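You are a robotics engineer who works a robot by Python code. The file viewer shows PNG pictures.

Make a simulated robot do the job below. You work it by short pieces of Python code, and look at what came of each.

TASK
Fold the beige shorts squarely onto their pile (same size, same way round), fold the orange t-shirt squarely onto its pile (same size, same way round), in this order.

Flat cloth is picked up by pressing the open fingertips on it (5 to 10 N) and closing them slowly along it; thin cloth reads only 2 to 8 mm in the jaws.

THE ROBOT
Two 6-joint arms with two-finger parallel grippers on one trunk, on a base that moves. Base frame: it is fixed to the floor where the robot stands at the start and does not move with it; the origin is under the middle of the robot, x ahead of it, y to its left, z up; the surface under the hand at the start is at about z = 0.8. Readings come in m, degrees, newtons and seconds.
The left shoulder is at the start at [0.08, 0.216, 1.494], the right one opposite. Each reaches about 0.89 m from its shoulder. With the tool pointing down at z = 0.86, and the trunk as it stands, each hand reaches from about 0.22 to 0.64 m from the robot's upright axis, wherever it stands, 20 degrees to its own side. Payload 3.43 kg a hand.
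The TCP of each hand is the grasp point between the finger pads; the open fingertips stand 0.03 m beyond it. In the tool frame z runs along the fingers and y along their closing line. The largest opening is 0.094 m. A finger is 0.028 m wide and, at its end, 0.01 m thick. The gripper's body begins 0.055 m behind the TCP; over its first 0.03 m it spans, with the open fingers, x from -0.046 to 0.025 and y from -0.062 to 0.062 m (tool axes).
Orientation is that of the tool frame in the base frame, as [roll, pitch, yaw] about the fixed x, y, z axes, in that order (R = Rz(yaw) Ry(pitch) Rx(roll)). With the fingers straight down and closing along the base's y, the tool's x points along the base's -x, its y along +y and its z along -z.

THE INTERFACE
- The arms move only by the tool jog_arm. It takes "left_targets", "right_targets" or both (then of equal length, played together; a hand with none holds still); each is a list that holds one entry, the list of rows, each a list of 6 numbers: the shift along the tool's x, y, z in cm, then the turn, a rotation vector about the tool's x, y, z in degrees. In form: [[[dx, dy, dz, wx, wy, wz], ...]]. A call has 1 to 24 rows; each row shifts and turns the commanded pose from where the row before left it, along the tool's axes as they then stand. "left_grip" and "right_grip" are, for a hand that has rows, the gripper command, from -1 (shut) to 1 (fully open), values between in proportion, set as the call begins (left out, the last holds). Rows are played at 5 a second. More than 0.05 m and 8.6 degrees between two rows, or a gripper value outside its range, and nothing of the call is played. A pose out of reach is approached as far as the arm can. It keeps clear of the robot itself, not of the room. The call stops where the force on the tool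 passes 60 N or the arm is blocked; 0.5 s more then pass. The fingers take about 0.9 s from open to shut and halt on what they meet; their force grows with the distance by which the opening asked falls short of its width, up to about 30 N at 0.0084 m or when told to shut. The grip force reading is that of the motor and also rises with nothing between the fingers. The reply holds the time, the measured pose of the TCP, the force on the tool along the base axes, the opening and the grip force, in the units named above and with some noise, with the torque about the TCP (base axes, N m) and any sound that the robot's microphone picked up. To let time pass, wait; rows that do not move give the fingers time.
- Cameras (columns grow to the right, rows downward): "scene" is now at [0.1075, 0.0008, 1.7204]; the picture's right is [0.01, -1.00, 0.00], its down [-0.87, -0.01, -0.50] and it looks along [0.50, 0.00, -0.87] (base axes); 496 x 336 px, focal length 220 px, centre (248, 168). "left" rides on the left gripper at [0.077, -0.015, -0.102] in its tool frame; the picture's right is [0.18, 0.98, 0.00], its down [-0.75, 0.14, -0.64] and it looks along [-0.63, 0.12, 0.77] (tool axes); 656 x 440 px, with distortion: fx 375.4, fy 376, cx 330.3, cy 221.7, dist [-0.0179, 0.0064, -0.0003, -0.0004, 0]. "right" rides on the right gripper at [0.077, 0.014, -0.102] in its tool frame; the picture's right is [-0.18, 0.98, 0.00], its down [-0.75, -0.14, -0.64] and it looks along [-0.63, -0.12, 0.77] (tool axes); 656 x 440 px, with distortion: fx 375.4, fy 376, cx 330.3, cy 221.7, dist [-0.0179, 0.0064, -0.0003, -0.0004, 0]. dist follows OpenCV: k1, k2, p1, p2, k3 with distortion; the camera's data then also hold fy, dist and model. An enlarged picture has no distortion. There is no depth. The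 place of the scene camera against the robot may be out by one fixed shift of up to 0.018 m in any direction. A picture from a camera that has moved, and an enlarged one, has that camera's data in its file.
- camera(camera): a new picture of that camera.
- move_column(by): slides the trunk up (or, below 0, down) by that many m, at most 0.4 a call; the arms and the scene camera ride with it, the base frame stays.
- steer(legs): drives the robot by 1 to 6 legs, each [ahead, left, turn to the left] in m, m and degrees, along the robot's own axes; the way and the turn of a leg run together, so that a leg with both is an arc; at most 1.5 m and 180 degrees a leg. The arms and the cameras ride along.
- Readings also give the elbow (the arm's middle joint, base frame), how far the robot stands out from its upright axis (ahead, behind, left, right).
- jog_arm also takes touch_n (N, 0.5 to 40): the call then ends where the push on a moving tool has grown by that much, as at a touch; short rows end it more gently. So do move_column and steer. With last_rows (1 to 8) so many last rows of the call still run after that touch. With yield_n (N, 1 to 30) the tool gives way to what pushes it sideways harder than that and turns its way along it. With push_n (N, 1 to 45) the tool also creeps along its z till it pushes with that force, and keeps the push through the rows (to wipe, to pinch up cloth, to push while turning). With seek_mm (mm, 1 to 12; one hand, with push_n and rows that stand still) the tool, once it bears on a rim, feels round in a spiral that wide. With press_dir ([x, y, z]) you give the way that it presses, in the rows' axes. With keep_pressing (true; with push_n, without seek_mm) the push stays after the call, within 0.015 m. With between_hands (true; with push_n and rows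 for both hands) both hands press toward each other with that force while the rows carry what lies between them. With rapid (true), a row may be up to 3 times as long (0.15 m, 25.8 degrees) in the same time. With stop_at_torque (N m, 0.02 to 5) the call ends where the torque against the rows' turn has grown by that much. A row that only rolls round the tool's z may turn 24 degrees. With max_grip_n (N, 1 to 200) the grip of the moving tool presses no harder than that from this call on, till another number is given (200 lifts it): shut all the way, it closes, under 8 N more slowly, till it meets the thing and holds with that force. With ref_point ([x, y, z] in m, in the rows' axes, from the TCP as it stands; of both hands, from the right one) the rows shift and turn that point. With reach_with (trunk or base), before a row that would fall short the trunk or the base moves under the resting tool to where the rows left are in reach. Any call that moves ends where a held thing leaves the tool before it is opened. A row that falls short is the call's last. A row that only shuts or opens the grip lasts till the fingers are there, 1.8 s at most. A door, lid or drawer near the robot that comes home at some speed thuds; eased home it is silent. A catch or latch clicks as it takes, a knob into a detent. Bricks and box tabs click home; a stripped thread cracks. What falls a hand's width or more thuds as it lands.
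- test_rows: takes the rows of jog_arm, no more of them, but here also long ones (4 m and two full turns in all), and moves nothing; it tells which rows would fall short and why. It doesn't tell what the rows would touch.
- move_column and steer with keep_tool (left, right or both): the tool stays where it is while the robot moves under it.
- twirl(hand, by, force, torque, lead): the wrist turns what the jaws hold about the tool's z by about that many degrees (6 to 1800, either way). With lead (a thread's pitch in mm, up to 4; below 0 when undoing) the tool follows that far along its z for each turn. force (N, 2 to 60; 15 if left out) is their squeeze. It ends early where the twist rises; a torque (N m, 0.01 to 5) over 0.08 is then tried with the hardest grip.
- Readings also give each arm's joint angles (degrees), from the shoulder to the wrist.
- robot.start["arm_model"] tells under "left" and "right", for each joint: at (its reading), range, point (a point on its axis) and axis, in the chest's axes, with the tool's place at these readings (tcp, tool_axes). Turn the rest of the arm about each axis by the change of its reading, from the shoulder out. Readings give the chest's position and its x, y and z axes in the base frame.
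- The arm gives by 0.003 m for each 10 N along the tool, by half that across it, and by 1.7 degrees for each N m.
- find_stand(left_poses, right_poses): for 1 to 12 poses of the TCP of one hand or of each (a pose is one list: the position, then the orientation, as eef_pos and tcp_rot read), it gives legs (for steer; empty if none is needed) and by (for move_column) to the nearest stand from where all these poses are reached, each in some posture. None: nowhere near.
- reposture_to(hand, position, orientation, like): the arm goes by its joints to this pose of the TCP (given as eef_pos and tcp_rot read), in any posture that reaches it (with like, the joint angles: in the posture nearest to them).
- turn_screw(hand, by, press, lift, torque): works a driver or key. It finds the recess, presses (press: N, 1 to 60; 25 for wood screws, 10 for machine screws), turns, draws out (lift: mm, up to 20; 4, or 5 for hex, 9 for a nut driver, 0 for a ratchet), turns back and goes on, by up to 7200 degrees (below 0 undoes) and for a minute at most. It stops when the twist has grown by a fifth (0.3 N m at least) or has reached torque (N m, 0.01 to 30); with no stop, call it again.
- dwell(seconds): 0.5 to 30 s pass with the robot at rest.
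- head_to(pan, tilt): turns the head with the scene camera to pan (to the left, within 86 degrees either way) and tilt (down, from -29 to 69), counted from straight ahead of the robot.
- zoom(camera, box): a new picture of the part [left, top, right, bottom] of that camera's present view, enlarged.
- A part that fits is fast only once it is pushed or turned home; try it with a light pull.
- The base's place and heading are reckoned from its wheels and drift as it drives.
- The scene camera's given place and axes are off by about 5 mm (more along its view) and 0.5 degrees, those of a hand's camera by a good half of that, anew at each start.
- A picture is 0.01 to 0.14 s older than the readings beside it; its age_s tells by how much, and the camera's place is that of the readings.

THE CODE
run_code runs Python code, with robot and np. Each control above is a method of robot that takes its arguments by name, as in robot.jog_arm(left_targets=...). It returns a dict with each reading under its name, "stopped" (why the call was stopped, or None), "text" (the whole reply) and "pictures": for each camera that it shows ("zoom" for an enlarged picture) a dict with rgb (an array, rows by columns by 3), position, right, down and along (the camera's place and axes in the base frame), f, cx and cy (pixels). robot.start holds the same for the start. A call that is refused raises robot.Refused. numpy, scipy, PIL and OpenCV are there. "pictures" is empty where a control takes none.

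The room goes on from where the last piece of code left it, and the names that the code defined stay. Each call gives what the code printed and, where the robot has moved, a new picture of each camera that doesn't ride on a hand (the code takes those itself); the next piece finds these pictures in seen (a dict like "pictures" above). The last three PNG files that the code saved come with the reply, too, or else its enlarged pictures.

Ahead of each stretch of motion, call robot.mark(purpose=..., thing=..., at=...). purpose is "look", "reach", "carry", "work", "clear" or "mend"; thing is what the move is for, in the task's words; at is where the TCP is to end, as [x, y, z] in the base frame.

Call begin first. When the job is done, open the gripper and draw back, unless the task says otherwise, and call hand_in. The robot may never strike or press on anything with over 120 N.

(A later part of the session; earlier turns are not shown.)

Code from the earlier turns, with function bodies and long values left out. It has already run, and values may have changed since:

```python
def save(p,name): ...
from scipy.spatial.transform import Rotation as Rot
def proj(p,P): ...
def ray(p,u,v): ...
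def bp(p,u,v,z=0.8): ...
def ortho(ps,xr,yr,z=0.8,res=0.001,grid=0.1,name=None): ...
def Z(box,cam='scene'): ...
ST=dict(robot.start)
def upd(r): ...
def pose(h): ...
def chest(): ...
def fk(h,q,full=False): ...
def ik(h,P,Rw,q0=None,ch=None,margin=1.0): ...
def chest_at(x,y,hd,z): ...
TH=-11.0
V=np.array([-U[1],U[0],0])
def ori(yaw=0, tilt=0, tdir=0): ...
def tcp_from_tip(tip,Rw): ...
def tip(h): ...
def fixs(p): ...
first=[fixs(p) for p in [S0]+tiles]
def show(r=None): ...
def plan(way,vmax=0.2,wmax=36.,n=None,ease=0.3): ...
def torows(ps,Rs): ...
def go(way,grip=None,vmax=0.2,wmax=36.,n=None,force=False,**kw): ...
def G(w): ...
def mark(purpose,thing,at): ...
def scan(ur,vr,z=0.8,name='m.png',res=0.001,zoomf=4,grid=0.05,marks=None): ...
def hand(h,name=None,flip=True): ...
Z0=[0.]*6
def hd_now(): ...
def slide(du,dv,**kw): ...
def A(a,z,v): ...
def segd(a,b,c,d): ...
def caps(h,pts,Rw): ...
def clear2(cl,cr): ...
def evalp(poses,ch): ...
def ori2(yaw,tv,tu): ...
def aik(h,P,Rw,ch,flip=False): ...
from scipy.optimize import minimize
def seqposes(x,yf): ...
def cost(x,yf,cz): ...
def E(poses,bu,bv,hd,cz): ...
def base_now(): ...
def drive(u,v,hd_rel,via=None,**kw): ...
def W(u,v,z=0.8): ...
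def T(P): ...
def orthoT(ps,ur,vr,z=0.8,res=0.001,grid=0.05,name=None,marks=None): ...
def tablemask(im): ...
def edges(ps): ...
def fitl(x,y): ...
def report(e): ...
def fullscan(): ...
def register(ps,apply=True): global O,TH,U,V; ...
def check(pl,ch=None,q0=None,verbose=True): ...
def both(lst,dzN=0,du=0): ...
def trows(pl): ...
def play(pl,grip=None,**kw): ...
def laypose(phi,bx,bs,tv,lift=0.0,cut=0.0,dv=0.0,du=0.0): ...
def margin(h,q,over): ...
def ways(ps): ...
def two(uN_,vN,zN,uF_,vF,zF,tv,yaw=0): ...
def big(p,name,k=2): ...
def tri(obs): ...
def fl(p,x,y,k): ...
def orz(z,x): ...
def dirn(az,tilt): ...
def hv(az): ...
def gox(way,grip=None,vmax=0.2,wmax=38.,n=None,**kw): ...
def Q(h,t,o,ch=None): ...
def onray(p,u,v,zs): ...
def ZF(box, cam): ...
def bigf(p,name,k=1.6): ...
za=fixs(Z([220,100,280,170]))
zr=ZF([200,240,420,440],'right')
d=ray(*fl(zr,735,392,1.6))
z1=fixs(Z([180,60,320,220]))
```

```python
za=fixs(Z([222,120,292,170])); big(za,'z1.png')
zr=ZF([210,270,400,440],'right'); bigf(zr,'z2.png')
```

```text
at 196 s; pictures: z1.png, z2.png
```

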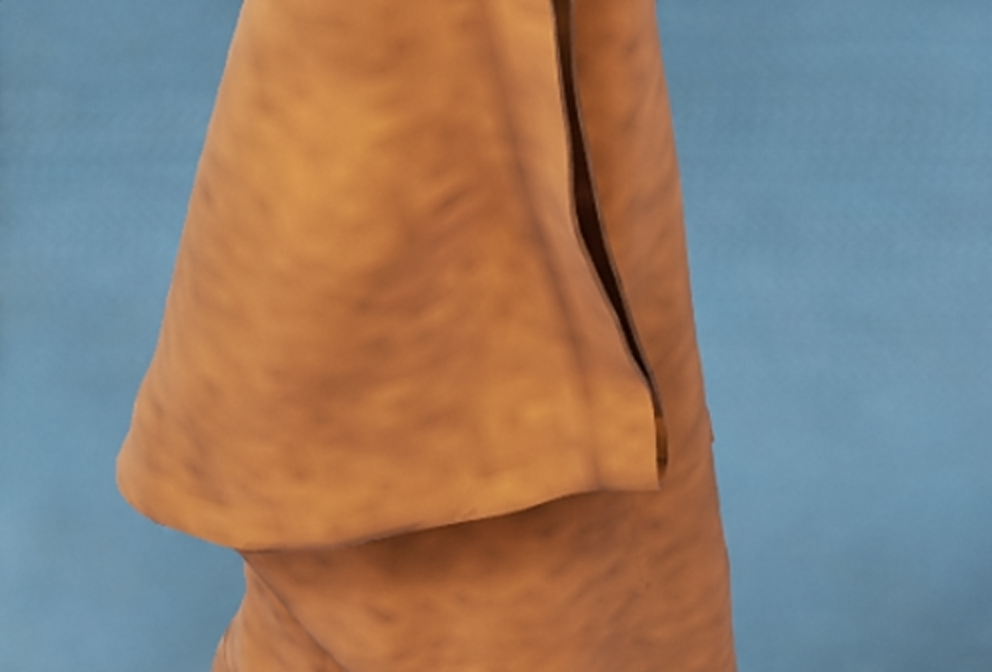

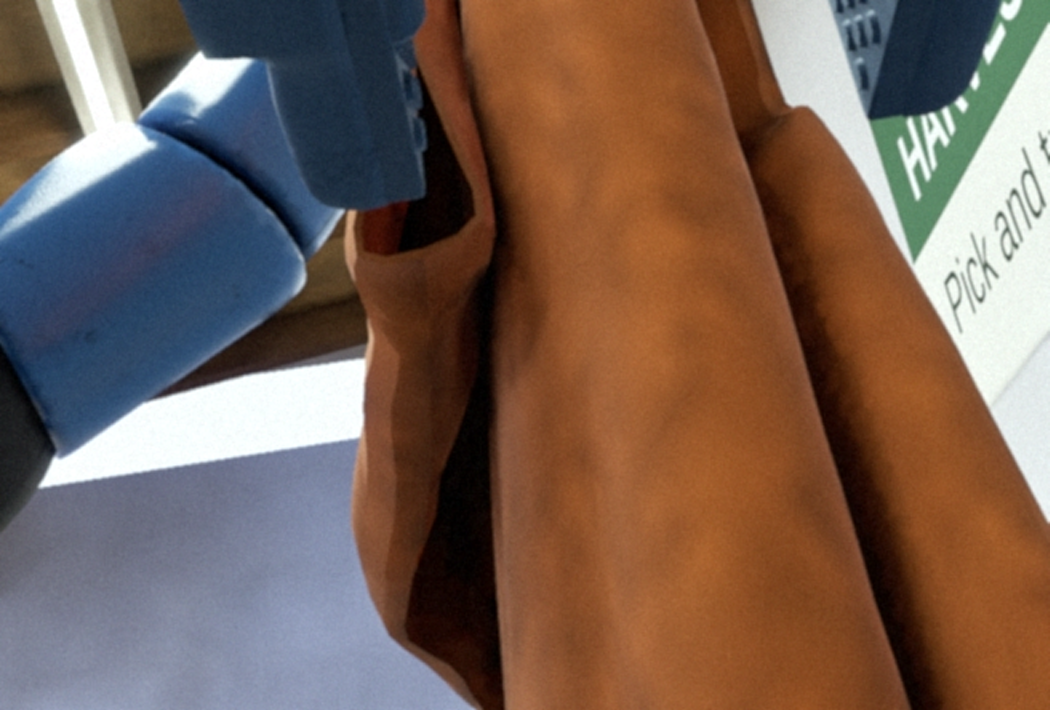

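```python
for nm,a,b in(('near',(659,489),(357,255)),('far',(657,400),(485,218)),('far2',(667,455),(485,218)),('seam',(330,548),(380,600))):
    P,e=tri([(za,a[0]/2,a[1]/2),fl(zr,*b,1.6)]); print(nm,T(P).round(3),e,np.linalg.norm(P-tip('left')).round(3))
for nm,b in(('near',(357,255)),('mid',(425,248)),('far',(492,215)),('groove',(495,150))):
    d=ray(*fl(zr,*b,1.6)); 
    print(nm,[T(zr['position']+d*((vv-T(zr['position'])[1])/(d@V))).round(3) for vv in(0.05,0.06,0.07)])
print('body edge',[T(bp(za,705/2,400/2,z)).round(3) for z in(1.1,1.13,1.16)])
```

```text
near [0.572 0.041 1.145] [0.0012, 0.0012] 0.305
far [0.593 0.042 1.149] [0.0003, 0.0003] 0.298
far2 [0.588 0.037 1.143] [0.0054, 0.0054] 0.305
seam [0.572 0.118 1.118] [0.0004, 0.0004] 0.326
near [array([0.573, 0.05 , 1.15 ]), array([0.573, 0.06 , 1.154]), array([0.573, 0.07 , 1.159])]
mid [array([0.584, 0.05 , 1.149]), array([0.584, 0.06 , 1.154]), array([0.584, 0.07 , 1.158])]
far [array([0.594, 0.05 , 1.153]), array([0.595, 0.06 , 1.158]), array([0.596, 0.07 , 1.162])]
groove [array([0.596, 0.05 , 1.164]), array([0.597, 0.06 , 1.169]), array([0.598, 0.07 , 1.174])]
body edge [array([0.627, 0.024, 1.1  ]), array([0.606, 0.028, 1.13 ]), array([0.586, 0.032, 1.16 ])]
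at 196 s; pictures: none, as the robot has not moved
```

```python
o3=orz(dirn(82,84),[0,0,-1])
mark('reach','orange t-shirt',W(0.58,0.035,1.155))
gox({'right':[(W(0.575,0.01,1.153),o3),(W(0.583,0.064,1.153),o3)]},grip={'right':G(0.033)},vmax=0.09); show()
zr=ZF([200,200,480,440],'right'); bigf(zr,'z2.png'); za=fixs(Z([222,120,302,175])); big(za,'z1.png')
```

```text
right n 9 err 0.0000@0 elb z 1.13 body z 1.015 qmin [   6.    4.   79.   84. -105.  -87.] qmax [ 20.  13. 101.  91. -89. -75.] dq 6.0
arm clearance 0.235@9
left tip [0.62   0.1004 1.44  ] rot [94.9, 0.1, -19.3] F [1.2, 1.5, 0.4] open 0.0025 g 29.9 q [3.3, 40.0, 0.0, 100.7, 97.1, -102.2, -129.0]
right tip [0.5836 0.0643 1.1529] rot [-179.5, 83.9, -107.1] F [1.0, -0.2, 1.1] open 0.033 g 0.1 q [5.8, 4.6, 0.0, 100.0, 83.5, -89.2, -75.3]
base uv [0.092  0.0864] -9.3 chest z 1.492 t 198.5 stopped None
at 201 s; pictures: scene, z2.png, z1.png
```

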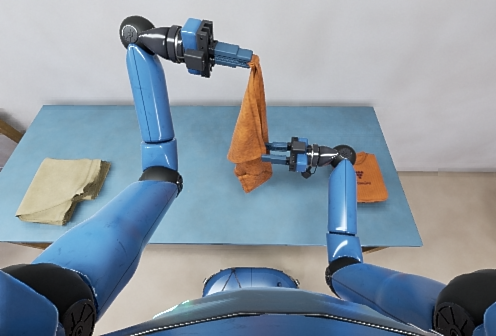

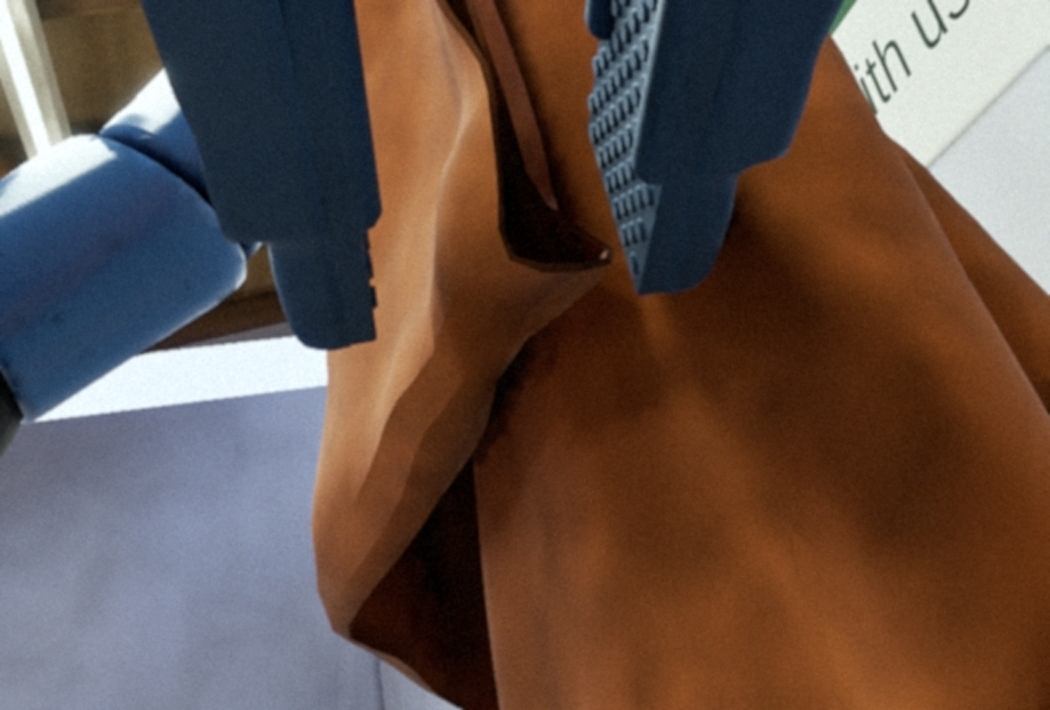

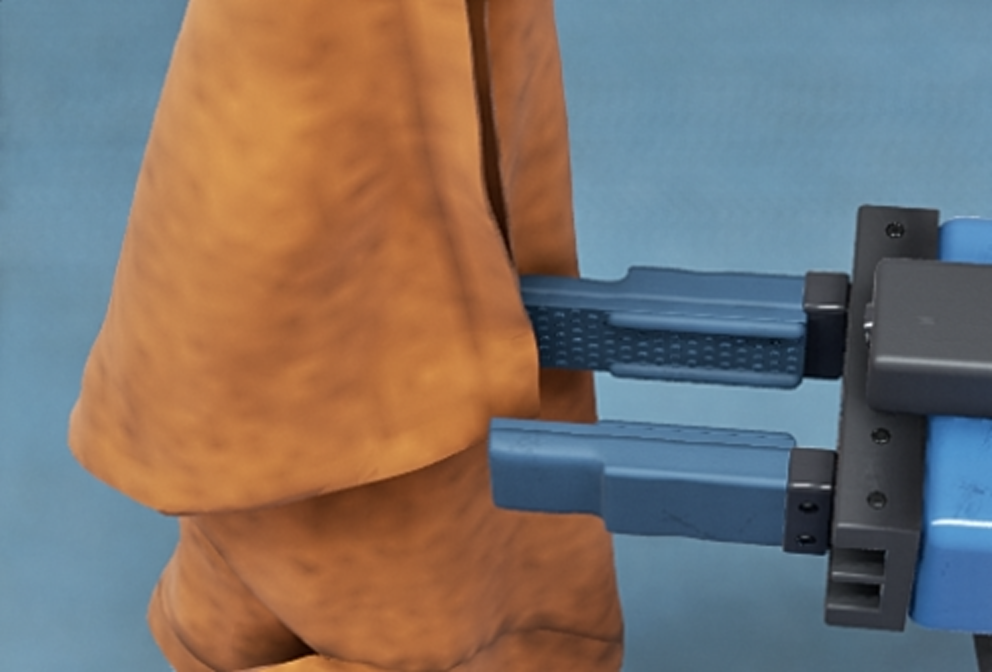

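```python
gox({'right':[(W(0.580,0.080,1.153),orz(dirn(87,84),[0,0,-1]))]},vmax=0.07)
zr=ZF([200,200,480,440],'right'); bigf(zr,'z2.png')
r=upd(robot.jog_arm(right_targets=[[Z0]],right_grip=-1)); print(ST['right_opening'],ST['right_gripper_force'])
zr=ZF([200,200,480,440],'right'); bigf(zr,'z3.png'); za=fixs(Z([212,120,302,175])); big(za,'z1.png')
```

```text
right n 3 err 0.0000@0 elb z 1.13 body z 1.059 qmin [  4.   5.  97.  83. -92. -76.] qmax [  6.   7. 100.  84. -89. -75.] dq 2.0
arm clearance 0.221@3
0.0027 29.9
at 206 s; pictures: scene, z2.png, z3.png, z1.png
```

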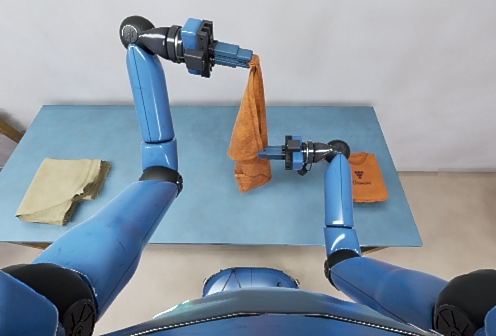

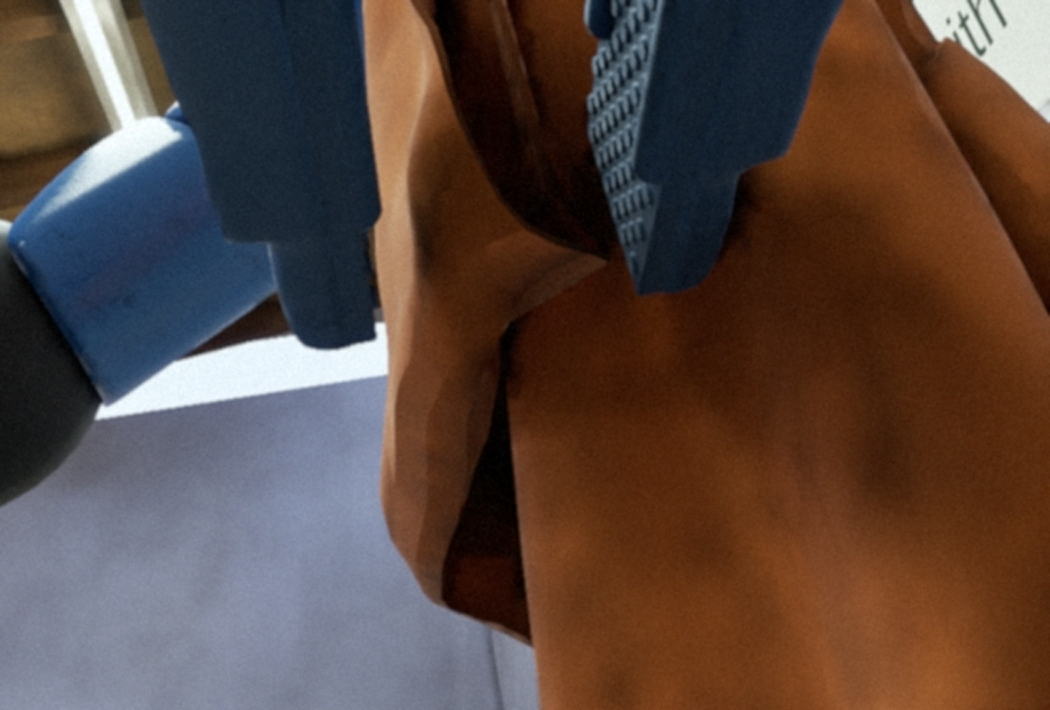

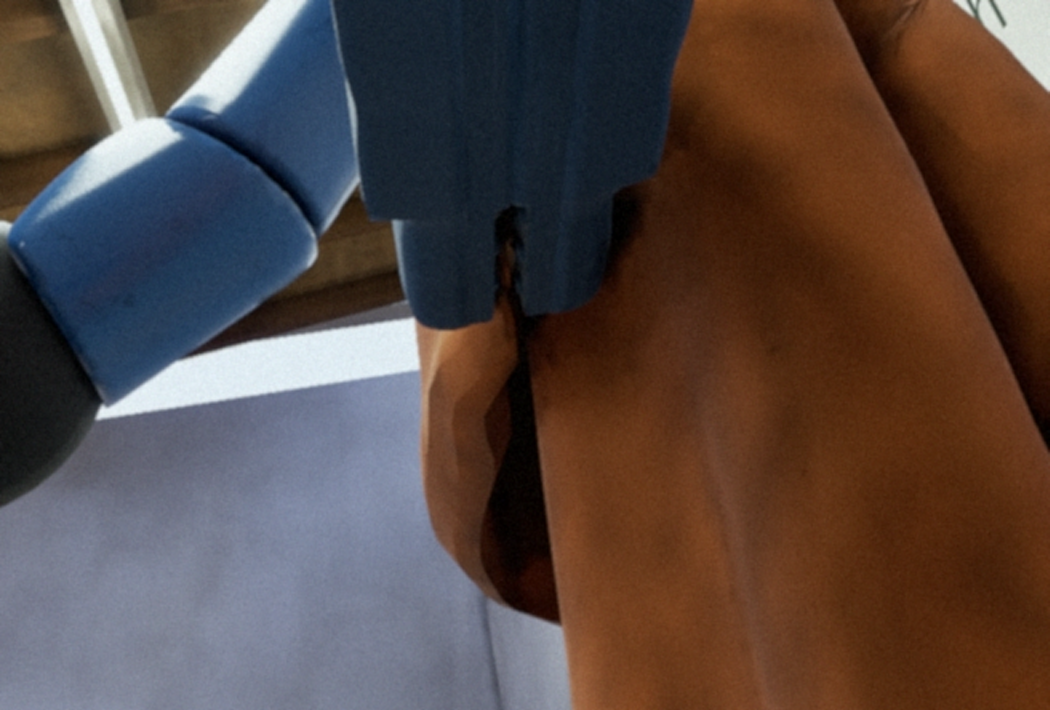

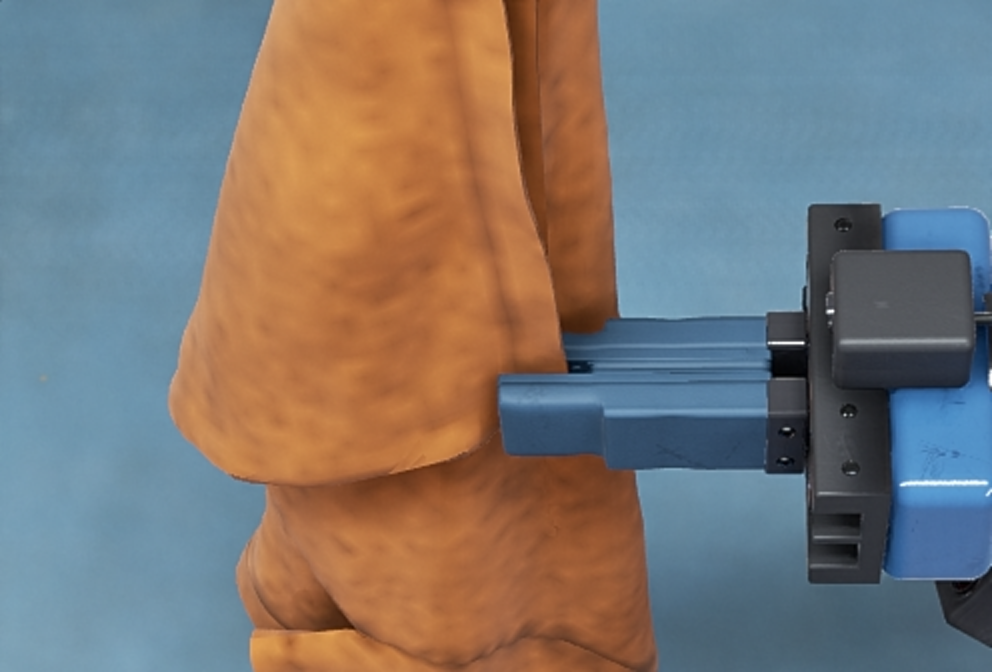

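```python
mark('work','orange t-shirt',W(0.66,-0.06,1.36))
gox({'left':[(W(0.645,0.175,1.41),orz(dirn(-58,82),hv(32))),(W(0.68,0.225,1.36),orz(dirn(-12,76),hv(78)))],
     'right':[(W(0.62,-0.005,1.21),orz(dirn(52,82),[0.5,-0.4,-0.75])),(W(0.68,-0.065,1.36),orz(dirn(12,76),hv(-78)))]},vmax=0.17,wmax=34); show()
upd(robot.dwell(seconds=0.5))
R2=hand('right','b.png'); L2=hand('left','a.png'); z1=fixs(Z([160,50,340,200])); big(z1,'z1.png')
```

```text
left n 18 err 0.0000@7 elb z 1.15 body z 1.320 qmin [  -6.   13.  101.    6. -102. -129.] qmax [ 11.  40. 142.  97. -78. -93.] dq 8.0
right n 18 err 0.0000@15 elb z 1.13 body z 1.059 qmin [ -3.  -3.  97.   9. -92. -97.] qmax [ 11.  13. 141.  84. -70. -76.] dq 7.0
arm clearance 0.222@0
left tip [0.6798 0.2247 1.36  ] rot [103.8, -0.1, 68.5] F [-1.2, 0.6, 1.0] open 0.0025 g 30.0 q [-6.0, 12.7, 0.0, 141.3, 6.0, -77.9, -92.8]
right tip [ 0.68   -0.0648  1.3595] rot [-103.9, 0.5, -87.1] F [0.5, -0.6, -2.0] open 0.0025 g 29.7 q [-3.0, 12.7, 0.0, 141.4, 9.3, -78.4, -93.7]
base uv [0.0919 0.0864] -9.3 chest z 1.492 t 209.8 stopped None
at 213 s; pictures: scene, b.png, a.png, z1.png
```

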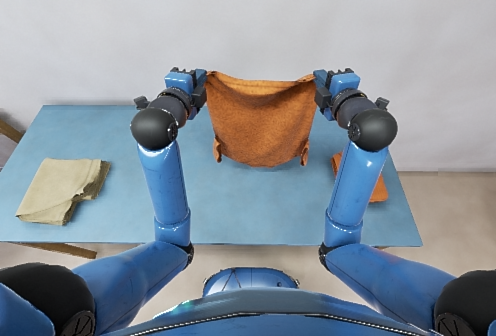

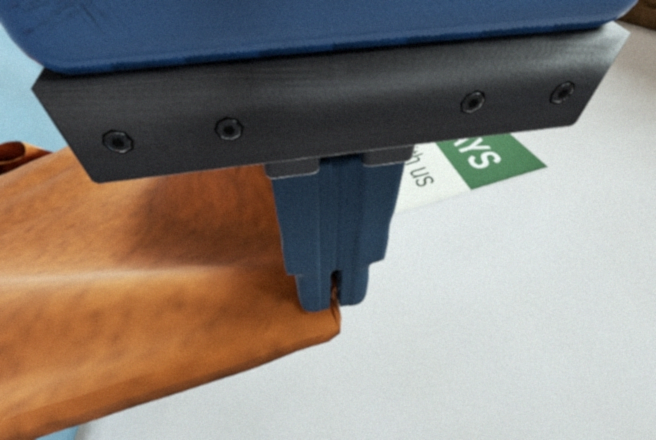

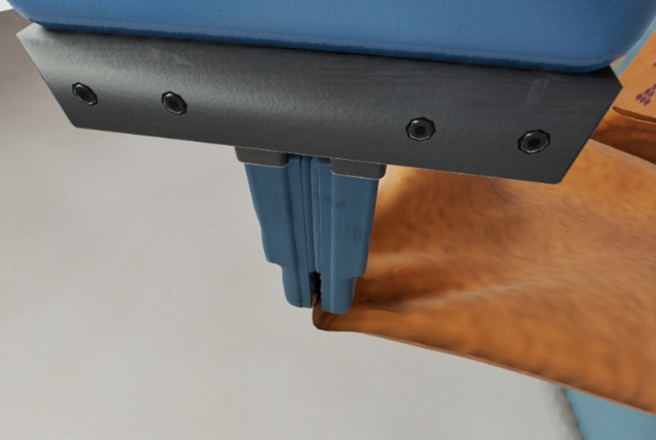

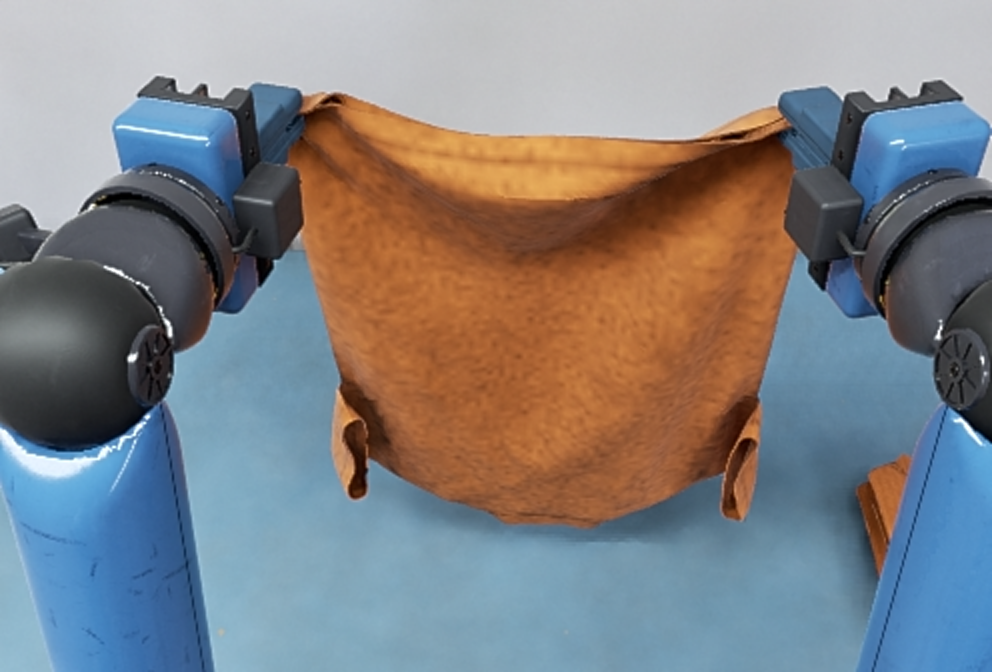

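```python
HW=0.152
def hemhold(u,vc,z,tilt,hw=HW,az=8,dz=0):
    return {'left':(W(u,vc+hw,z+dz),orz(dirn(-az,tilt),hv(90-az))),'right':(W(u,vc-hw,z-dz),orz(dirn(az,tilt),hv(-90+az)))}
seq=[hemhold(0.92,0.02,1.29,70),hemhold(0.86,0.08,1.24,65),hemhold(0.64,0.08,1.05,55),hemhold(0.425,0.08,0.835,50)]
for bu,cz in((0.09,1.49),(0.02,1.49),(-0.02,1.42),(0.02,1.42)):
    print(bu,cz); E(seq,bu,0.086,0,cz)
```

```text
0.09 1.49
margin 29.0 clear 0.221
    ('left', [-11.0, 38.0, 85.0, -3.0, -53.0, -87.0], 1.23)
    ('right', [4.0, 37.0, 87.0, 13.0, -55.0, -102.0], 1.22)
    0.23
    ('left', [-5.0, 28.0, 98.0, 3.0, -60.0, -93.0], 1.19)
    ('right', [-3.0, 27.0, 98.0, 5.0, -61.0, -94.0], 1.19)
    0.228
    ('left', [-9.0, -11.0, 118.0, -1.0, -52.0, -89.0], 1.13)
    ('right', [-6.0, -11.0, 118.0, 2.0, -52.0, -92.0], 1.13)
    0.224
    ('left', [-30.0, -34.0, 96.0, -51.0, -21.0, -26.0], 1.17)
    ('right', [-23.0, -35.0, 96.0, -44.0, -17.0, -38.0], 1.17)
    0.221
0.02 1.49
margin 40.0 clear 0.221
    ('left', [-9.0, 50.0, 62.0, -2.0, -42.0, -88.0], 1.29)
    ('right', [3.0, 49.0, 65.0, 15.0, -45.0, -105.0], 1.28)
    0.23
    ('left', [-4.0, 38.0, 79.0, 4.0, -52.0, -94.0], 1.23)
    ('right', [-3.0, 38.0, 80.0, 6.0, -53.0, -96.0], 1.23)
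    0.228
    ('left', [-7.0, 0.0, 107.0, 1.0, -52.0, -91.0], 1.13)
    ('right', [-5.0, -0.0, 107.0, 3.0, -52.0, -94.0], 1.13)
    0.224
    ('left', [-17.0, -25.0, 92.0, -22.0, -18.0, -63.0], 1.15)
    ('right', [-13.0, -26.0, 92.0, -12.0, -17.0, -75.0], 1.15)
    0.221
-0.02 1.42
margin 28.2 clear 0.221
    ('left', [-9.0, 63.0, 48.0, -1.0, -41.0, -89.0], 1.29)
    ('right', [3.0, 61.0, 52.0, 15.0, -44.0, -104.0], 1.28)
    0.23
    ('left', [-4.0, 49.0, 71.0, 5.0, -55.0, -94.0], 1.21)
    ('right', [-3.0, 49.0, 72.0, 6.0, -56.0, -96.0], 1.21)
    0.228
    ('left', [-6.0, 9.0, 109.0, 2.0, -63.0, -92.0], 1.07)
    ('right', [-5.0, 9.0, 109.0, 3.0, -63.0, -93.0], 1.07)
    0.224
    ('left', [-13.0, -24.0, 105.0, -8.0, -31.0, -80.0], 1.07)
    ('right', [-10.0, -25.0, 105.0, -3.0, -31.0, -86.0], 1.08)
    0.221
0.02 1.42
margin 30.5 clear 0.221
    ('left', [-9.0, 55.0, 66.0, -2.0, -50.0, -89.0], 1.24)
    ('right', [3.0, 53.0, 68.0, 13.0, -53.0, -102.0], 1.23)
    0.23
    ('left', [-4.0, 43.0, 84.0, 4.0, -62.0, -94.0], 1.18)
    ('right', [-3.0, 43.0, 84.0, 5.0, -62.0, -95.0], 1.18)
    0.228
    ('left', [-7.0, 3.0, 116.0, 1.0, -65.0, -91.0], 1.06)
    ('right', [-5.0, 3.0, 116.0, 3.0, -65.0, -93.0], 1.06)
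    0.224
    ('left', [-17.0, -30.0, 108.0, -14.0, -29.0, -72.0], 1.09)
    ('right', [-13.0, -30.0, 108.0, -7.0, -28.0, -81.0], 1.09)
    0.221
at 213 s; pictures: none, as the robot has not moved
```

```python
mark('work','orange t-shirt',W(0.42,0.08,0.86))
gox(ways([hemhold(0.95,0.03,1.31,58,az=10)]),vmax=0.16); show()
upd(robot.dwell(seconds=0.5))
z1=fixs(Z([190,40,330,150])); big(z1,'z1.png'); R2=hand('right','b.png')
pl=plan(ways([hemhold(0.88,0.08,1.25,56),hemhold(0.64,0.08,1.05,48),hemhold(0.425,0.08,0.835,38)]),vmax=0.14); check(pl); print(trows(pl))
```

```text
left n 11 err 0.0000@11 elb z 1.15 body z 1.302 qmin [ -8.  13.  72.   1. -78. -93.] qmax [ -6.  51. 141.   6. -65. -91.] dq 9.0
right n 11 err 0.0000@11 elb z 1.15 body z 1.302 qmin [  -3.   13.   74.    9.  -79. -101.] qmax [  3.  50. 141.  12. -67. -94.] dq 9.0
arm clearance 0.230@11
left tip [0.9498 0.1821 1.309 ] rot [122.3, 0.0, 70.9] F [-1.7, 0.7, 0.1] open 0.0025 g 30.0 q [-8.5, 50.8, 0.0, 72.4, 1.1, -65.5, -91.1]
right tip [ 0.9498 -0.1224  1.3108] rot [-121.9, 0.2, -89.3] F [0.4, -0.3, -0.5] open 0.0025 g 30.3 q [2.8, 49.9, 0.0, 74.4, 11.9, -67.3, -101.4]
base uv [0.092  0.0864] -9.3 chest z 1.492 t 216.7 stopped None
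left n 28 err 0.0000@1 elb z 1.13 body z 0.887 qmin [-24. -32.  72. -18. -73. -93.] qmax [ -5.  51. 118.   3. -34. -62.] dq 5.0
right n 28 err 0.0000@0 elb z 1.13 body z 0.887 qmin [ -18.  -33.   74.  -11.  -73. -101.] qmax [  3.  50. 119.  12. -32. -72.] dq 4.0
arm clearance 0.215@28
every row is in reach
at 222 s; pictures: scene, z1.png, b.png
```

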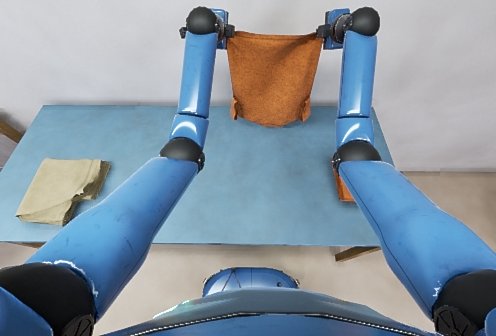

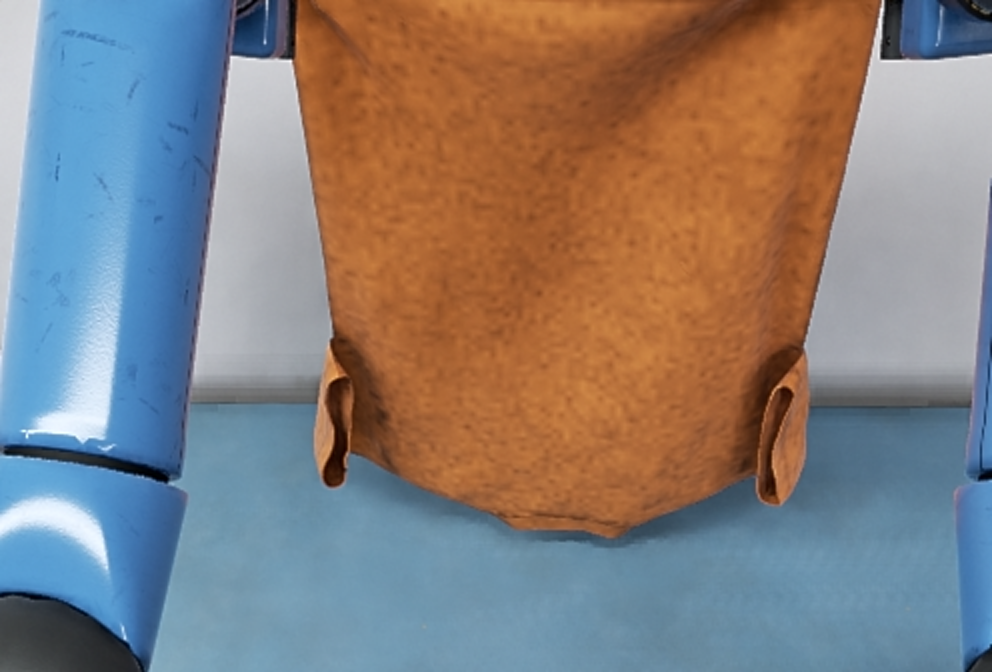

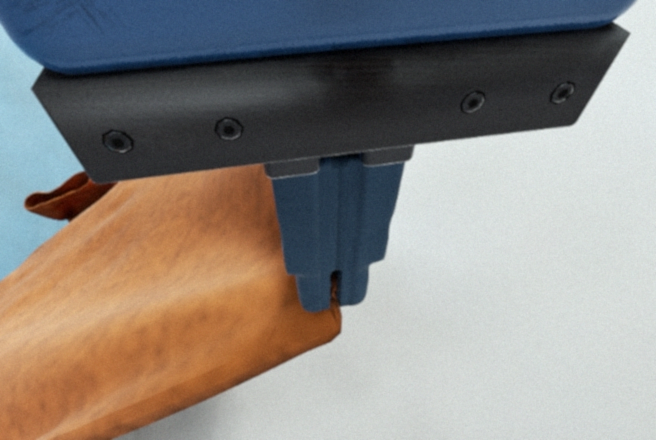

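```python
gox(ways([hemhold(0.925,0.048,1.268,57,az=10),hemhold(0.865,0.098,1.215,56),hemhold(0.79,0.125,1.16,54),hemhold(0.62,0.125,1.01,48,az=5),hemhold(0.425,0.125,0.824,40,az=3)]),vmax=0.14); show()
sc=scan((0.35,1.05),(-0.3,0.5),z=0.803,name='t1.png',res=0.0008,zoomf=5)
```

```text
left n 28 err 0.0000@14 elb z 1.13 body z 0.890 qmin [-10. -33.  72. -10. -69. -97.] qmax [  0.  51. 116.   7. -26. -76.] dq 4.0
right n 28 err 0.0000@28 elb z 1.13 body z 0.890 qmin [ -42.  -29.   74.  -37.  -68. -101.] qmax [  3.  50. 114.  12. -41. -29.] dq 7.0
arm clearance 0.209@28
left tip [0.4269 0.2788 0.8236] rot [139.8, 0.2, 77.5] F [-0.2, 0.1, 0.9] open 0.0025 g 30.0 q [-8.2, -33.1, 0.0, 98.7, -7.4, -25.6, -79.3]
right tip [ 0.4256 -0.0279  0.8229] rot [-139.9, -0.3, -96.5] F [0.5, 0.8, -0.5] open 0.0025 g 30.3 q [-41.9, -28.4, 0.0, 96.5, -38.0, -41.5, -28.0]
base uv [0.092  0.0864] -9.3 chest z 1.4921 t 229.7 stopped None
at 230 s; pictures: scene, t1.png
```

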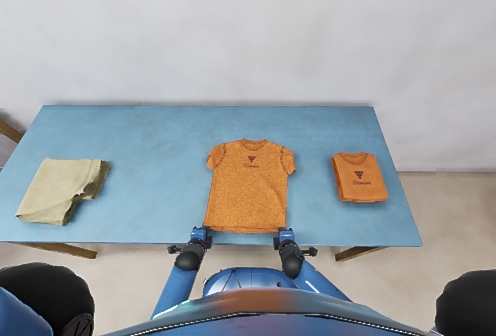

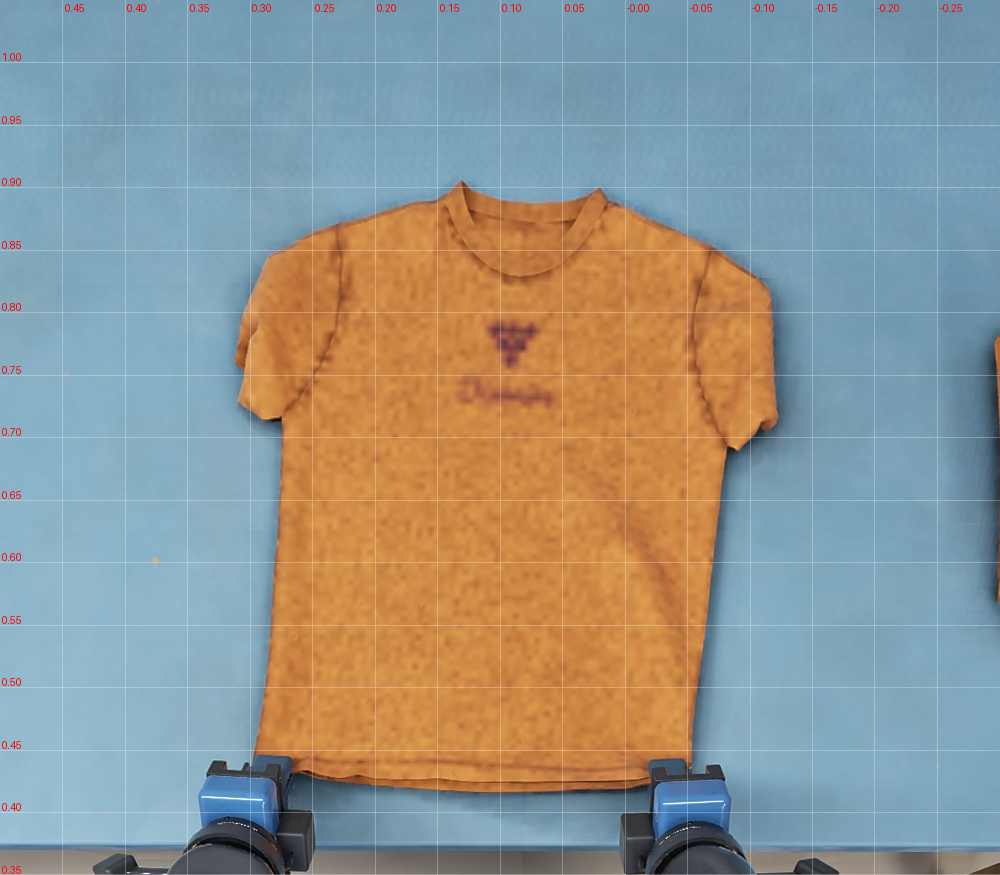

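```python
def seq2(x,near):
    bu,bv,hd,cz,tn,tf,t1,t2,t3=x; far='right' if near=='left' else 'left'
    return [{near:(W(0.46,v+0.02,z),ori2(0,tv,tn)),far:(W(0.85,v,z),ori2(0,tv,tf))} for v,z,tv in((-0.01,0.805,0),(0.03,1.0,t1*0.5),(0.08,1.13,t1),(0.2,0.98,t2),(-0.01,0.82,t3))]
def cost2(x,near):
    b=W(x[0],x[1]); ch=chest_at(b[0],b[1],TH+x[2],x[3]); mm,cc,_=evalp(seq2(x,near),ch)
    return -min(mm,cc*500,12)+0.04*(abs(x[4])+abs(x[5]))+0.03*abs(x[2])+0.02*x[6]
bn=[(-0.05,0.19),(-0.5,0.5),(-55,55),(1.3,1.5),(-20,25),(0,32),(0,60),(10,60),(50,60)]
for near,x0 in(('left',[0.12,-0.2,35,1.45,5,20,40,40,55]),('left',[0.08,-0.1,20,1.45,5,25,40,40,55]),('right',[0.12,0.1,-20,1.45,5,20,30,30,55]),('right',[0.12,0.25,-40,1.45,5,20,30,30,55])):
    s=minimize(cost2,x0,args=(near,),method='Nelder-Mead',bounds=bn,options=dict(maxfev=600,initial_simplex=np.vstack([x0,np.array(x0)+np.diag([.04,.06,8,.04,6,6,8,8,3])])))
    print(near,s.x.round(2).tolist(),round(s.fun,1)); E(seq2(s.x,near),*s.x[:4])
```

```text
left [0.09, -0.23, 41.77, 1.4, 0.16, 20.49, 45.79, 49.38, 52.0] 10.5
margin -7.5 clear 0.08
    ('left', [-38.0, 16.0, 76.0, 0.0, -92.0, -4.0], 1.07)
    ('right', [7.0, 51.0, 12.0, -16.0, -48.0, 44.0], 1.2)
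    0.137
    ('left', [-44.0, 21.0, 101.0, -27.0, -120.0, -11.0], 1.08)
    ('right', [11.0, 36.0, 74.0, 8.0, -80.0, 36.0], 1.13)
    0.092
    ('left', [-48.0, 28.0, 106.0, -58.0, -122.0, -32.0], 1.1)
    ('right', [13.0, 39.0, 84.0, 25.0, -80.0, 43.0], 1.14)
    0.091
    ('left', [-34.0, 17.0, 91.0, -49.0, -96.0, -19.0], 1.07)
    ('right', [3.0, 47.0, 39.0, 32.0, -41.0, 32.0], 1.18)
    0.111
    ('left', [-61.0, 25.0, 49.0, -48.0, -94.0, 24.0], 1.09)
    ('right', [23.0, 32.0, 35.0, 63.0, -42.0, -12.0], 1.12)
    0.08
left [0.15, -0.38, 53.7, 1.37, 17.98, 30.26, 46.04, 38.16, 50.04] -7.5
margin 12.0 clear 0.123
    ('left', [-26.0, 10.0, 88.0, 8.0, -82.0, -28.0], 1.02)
    ('right', [4.0, 42.0, 33.0, -27.0, -57.0, 61.0], 1.13)
    0.187
    ('left', [-32.0, 15.0, 115.0, -14.0, -103.0, -32.0], 1.03)
    ('right', [7.0, 33.0, 81.0, -8.0, -77.0, 52.0], 1.09)
    0.152
    ('left', [-35.0, 22.0, 121.0, -34.0, -103.0, -47.0], 1.05)
    ('right', [8.0, 37.0, 90.0, 4.0, -74.0, 60.0], 1.11)
    0.172
    ('left', [-18.0, 19.0, 98.0, -17.0, -79.0, -45.0], 1.05)
    ('right', [-1.0, 54.0, 32.0, -9.0, -40.0, 70.0], 1.19)
    0.196
    ('left', [-50.0, 3.0, 85.0, -50.0, -68.0, -1.0], 1.01)
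    ('right', [17.0, 19.0, 61.0, 29.0, -28.0, 32.0], 1.04)
    0.123
right [0.16, -0.1, -2.15, 1.37, 0.41, 31.79, 25.11, 35.5, 52.61] 27.5
margin -16.4 clear -0.051
    ('right', [-57.0, 7.0, 94.0, -0.0, -101.0, 55.0], 1.01)
    ('left', [-12.0, 24.0, 65.0, -9.0, -58.0, 17.0], 1.05)
    -0.044
    ('right', [-56.0, 17.0, 118.0, 8.0, -124.0, 60.0], 1.03)
    ('left', [-12.0, 28.0, 92.0, -18.0, -91.0, 6.0], 1.07)
    -0.051
    ('right', [-57.0, 31.0, 122.0, 19.0, -131.0, 69.0], 1.08)
    ('left', [-11.0, 38.0, 99.0, -29.0, -106.0, -10.0], 1.1)
    -0.051
    ('right', [-63.0, 22.0, 98.0, 16.0, -88.0, 65.0], 1.05)
    ('left', [-1.0, 23.0, 91.0, -32.0, -80.0, -11.0], 1.05)
    -0.05
    ('right', [-34.0, -13.0, 102.0, 48.0, -64.0, 20.0], 1.01)
    ('left', [-28.0, 47.0, 12.0, -66.0, -69.0, 46.0], 1.15)
    0.096
right [0.19, 0.13, -55.0, 1.47, -0.29, 32.0, 23.66, 59.98, 50.19] 23.7
margin -20.3 clear -0.04
    ('right', [-65.0, 10.0, 71.0, 0.0, -82.0, 10.0], 1.12)
    ('left', [23.0, 5.0, 71.0, -21.0, -50.0, 42.0], 1.12)
    0.041
    ('right', [-64.0, 11.0, 105.0, 13.0, -114.0, 14.0], 1.13)
    ('left', [23.0, 4.0, 108.0, -25.0, -88.0, 24.0], 1.11)
    -0.011
    ('right', [-65.0, 20.0, 115.0, 30.0, -127.0, 30.0], 1.15)
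    ('left', [25.0, 11.0, 122.0, -36.0, -108.0, 4.0], 1.12)
    -0.037
    ('right', [-66.0, 9.0, 84.0, 59.0, -82.0, 8.0], 1.12)
    ('left', [28.0, -1.0, 92.0, -64.0, -82.0, 12.0], 1.11)
    -0.04
    ('right', [-40.0, 18.0, 47.0, 48.0, -85.0, -29.0], 1.14)
    ('left', [7.0, 36.0, 12.0, -59.0, -75.0, 64.0], 1.2)
    0.141
at 230 s; pictures: none, as the robot has not moved
```

```python
zz=fixs(Z([300,225,430,300])); big(zz,'z1.png')
S=fixs(robot.camera(camera='scene')['pictures']['scene'])
print('right foot',T(bp(S,337,258,0)).round(3),'left foot',T(bp(S,95,255,0)).round(3), T(bp(first[0],110,212,0)).round(3))
for z in(0.15,0.3,0.4): print(z,T(bp(S,250,267,z)).round(3),T(bp(S,203,292,z)).round(3),T(bp(S,298,292,z)).round(3),T(bp(S,288,274,z)).round(3))
```

```text
right foot [ 0.433 -0.543  0.   ] left foot [0.437 1.23  0.   ] [0.478 1.231 0.   ]
0.15 [0.352 0.092 0.15 ] [0.207 0.384 0.15 ] [ 0.213 -0.207  0.15 ] [ 0.313 -0.153  0.15 ]
0.3 [0.338 0.093 0.3  ] [0.207 0.357 0.3  ] [ 0.211 -0.177  0.3  ] [ 0.302 -0.128  0.3  ]
0.4 [0.328 0.094 0.4  ] [0.206 0.339 0.4  ] [ 0.211 -0.157  0.4  ] [ 0.295 -0.112  0.4  ]
at 230 s; pictures: z1.png
```

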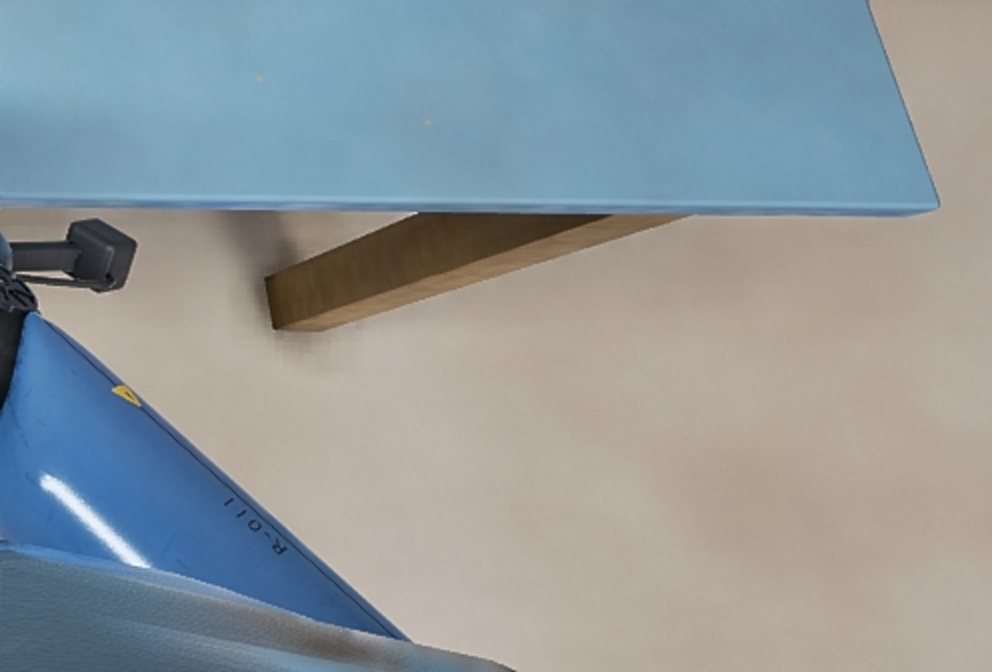

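```python
seq=[{'left':(W(0.46,v+0.02,z),ori2(0,tv,16)),'right':(W(0.85,v,z),ori2(0,tv,30))} for v,z,tv in((-0.01,0.805,0),(0.05,1.0,25),(0.14,1.13,46),(0.27,0.98,42),(0.06,0.82,52))]
E(seq,0.14,-0.30,54,1.37)
mark('clear','orange t-shirt',W(0.37,0.27,0.9))
oL_=orz(dirn(-3,40),hv(87)); oR_=orz(dirn(0,40),hv(-90))
gox({'left':[(W(0.428,0.265,0.820),oL_)],'right':[(W(0.413,-0.042,0.820),oR_)]},vmax=0.06)
r=upd(robot.jog_arm(left_targets=[[Z0,Z0]],right_targets=[[Z0,Z0]],left_grip=G(0.022),right_grip=G(0.022)))
gox({'left':[(W(0.40,0.285,0.824),oL_),(W(0.385,0.32,0.88),orz(dirn(-3,32),hv(100)))],'right':[(W(0.387,-0.062,0.824),oR_),(W(0.385,-0.11,0.88),orz(dirn(0,32),hv(-103)))]},vmax=0.12); show()
sc=scan((0.35,1.0),(-0.2,0.4),z=0.803,name='t1.png',res=0.0007,zoomf=6)
```

```text
margin 7.3 clear 0.109
    ('left', [-37.0, 7.0, 92.0, 5.0, -84.0, -17.0], 1.02)
    ('right', [10.0, 27.0, 60.0, -22.0, -66.0, 49.0], 1.06)
    0.147
    ('left', [-42.0, 14.0, 116.0, -21.0, -107.0, -26.0], 1.03)
    ('right', [13.0, 27.0, 92.0, -3.0, -81.0, 48.0], 1.06)
    0.131
    ('left', [-38.0, 24.0, 120.0, -38.0, -106.0, -46.0], 1.05)
    ('right', [10.0, 36.0, 93.0, 6.0, -76.0, 58.0], 1.1)
    0.164
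    ('left', [-21.0, 19.0, 97.0, -23.0, -78.0, -42.0], 1.04)
    ('right', [1.0, 50.0, 40.0, -5.0, -41.0, 67.0], 1.17)
    0.183
    ('left', [-52.0, 5.0, 82.0, -52.0, -71.0, 1.0], 1.01)
    ('right', [19.0, 18.0, 62.0, 35.0, -28.0, 27.0], 1.04)
    0.109
left n 4 err 0.0000@1 elb z 1.17 body z 0.916 qmin [-16. -33.  98. -18. -27. -80.] qmax [ -8. -32.  99.  -7. -26. -64.] dq 6.0
right n 4 err 0.0000@3 elb z 1.16 body z 0.925 qmin [-43. -30.  96. -40. -43. -28.] qmax [-42. -28.  97. -38. -42. -22.] dq 2.0
arm clearance 0.210@4
left n 7 err 0.0000@7 elb z 1.17 body z 0.916 qmin [ -16.  -40.   97.  -18.  -46. -103.] qmax [ 15. -32. 116.  13. -24. -64.] dq 13.0
right n 7 err 0.0000@0 elb z 1.16 body z 0.925 qmin [-45. -40.  97. -42. -45. -63.] qmax [-11. -30. 116.  -9. -40. -19.] dq 13.0
arm clearance 0.208@0
left hand would fall short: row 7 (row 7: the arm would meet the robot's body; short by 0.008 m and 1.0 degrees; no clear posture reaches the last pose from here; it does with the base 0.1 m ahead and 0.0 to the left; it does with the tool turned by [1.0, 15.0, -2.0] degrees about the base axes; with reach_with the robot looks for a place from which the rows are in reach)
Traceback (most recent call last):
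  File "code84", line 8, in <module>
    gox({'left':[(W(0.40,0.285,0.824),oL_),(W(0.385,0.32,0.88),orz(dirn(-3,32),hv(100)))],'right':[(W(0.387,-0.062,0.824),oR_),(W(0.385,-0.11,0.88),orz(dirn(0,32),hv(-103)))]},vmax=0.12); show()
    ~~~^^^^^^^^^^^^^^^^^^^^^^^^^^^^^^^^^^^^^^^^^^^^^^^^^^^^^^^^^^^^^^^^^^^^^^^^^^^^^^^^^^^^^^^^^^^^^^^^^^^^^^^^^^^^^^^^^^^^^^^^^^^^^^^^^^^^^^^^^^^^^^^^^^^^^^^^^^^^^^^^^^^^^^^^^^^^^^^^^^^
  File "code58", line 11, in gox
    if not ok or 'every row is in reach' not in t: print(t); raise RuntimeError('path refused by my check')
                                                             ^^^^^^^^^^^^^^^^^^^^^^^^^^^^^^^^^^^^^^^^^^^^^^
RuntimeError: path refused by my check
at 232 s; pictures: scene
```

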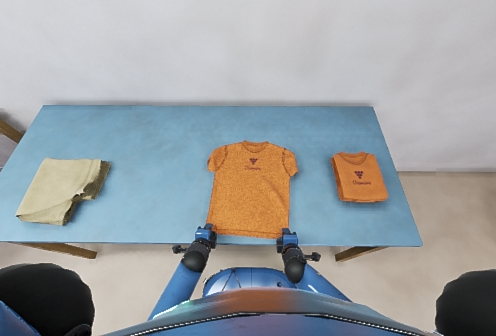

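```python
TB=(0.14,-0.30,54); CZ=1.37
def rel(t,o,tb=TB,cz=CZ):
    b=W(tb[0],tb[1]); c1,R1=chest_at(b[0],b[1],TH+tb[2],cz); c0,R0=chest(); M=R0@R1.T
    return c0+M@(t-c1),Rot.from_matrix(M)*o
oN=ori2(0,0,16); oF=ori2(0,0,30)
tl=rel(W(0.455,0.0,0.86),oN); tr_=rel(W(0.835,-0.02,0.86),oF); print(T(tl[0]),T(tr_[0]))
gox({'left':[(W(0.403,0.28,0.826),oL_),(W(0.40,0.295,0.875),orz(dirn(-3,30),hv(100)))],'right':[(W(0.388,-0.06,0.826),oR_),(W(0.39,-0.085,0.875),orz(dirn(0,30),hv(-103)))]},vmax=0.12)
sc=scan((0.35,1.0),(-0.2,0.4),z=0.803,name='t1.png',res=0.0007,zoomf=6)
```

```text
[0.51728684 0.00855972 0.982     ] [ 0.72427623 -0.31072577  0.982     ]
left n 6 err 0.0000@6 elb z 1.17 body z 0.916 qmin [-16. -37.  97. -18. -48. -82.] qmax [ -1. -32. 115.   1. -25. -64.] dq 8.0
right n 6 err 0.0000@0 elb z 1.16 body z 0.925 qmin [-46. -37.  97. -42. -51. -49.] qmax [-23. -30. 115. -15. -42. -18.] dq 12.0
arm clearance 0.208@0
at 234 s; pictures: scene, t1.png
```

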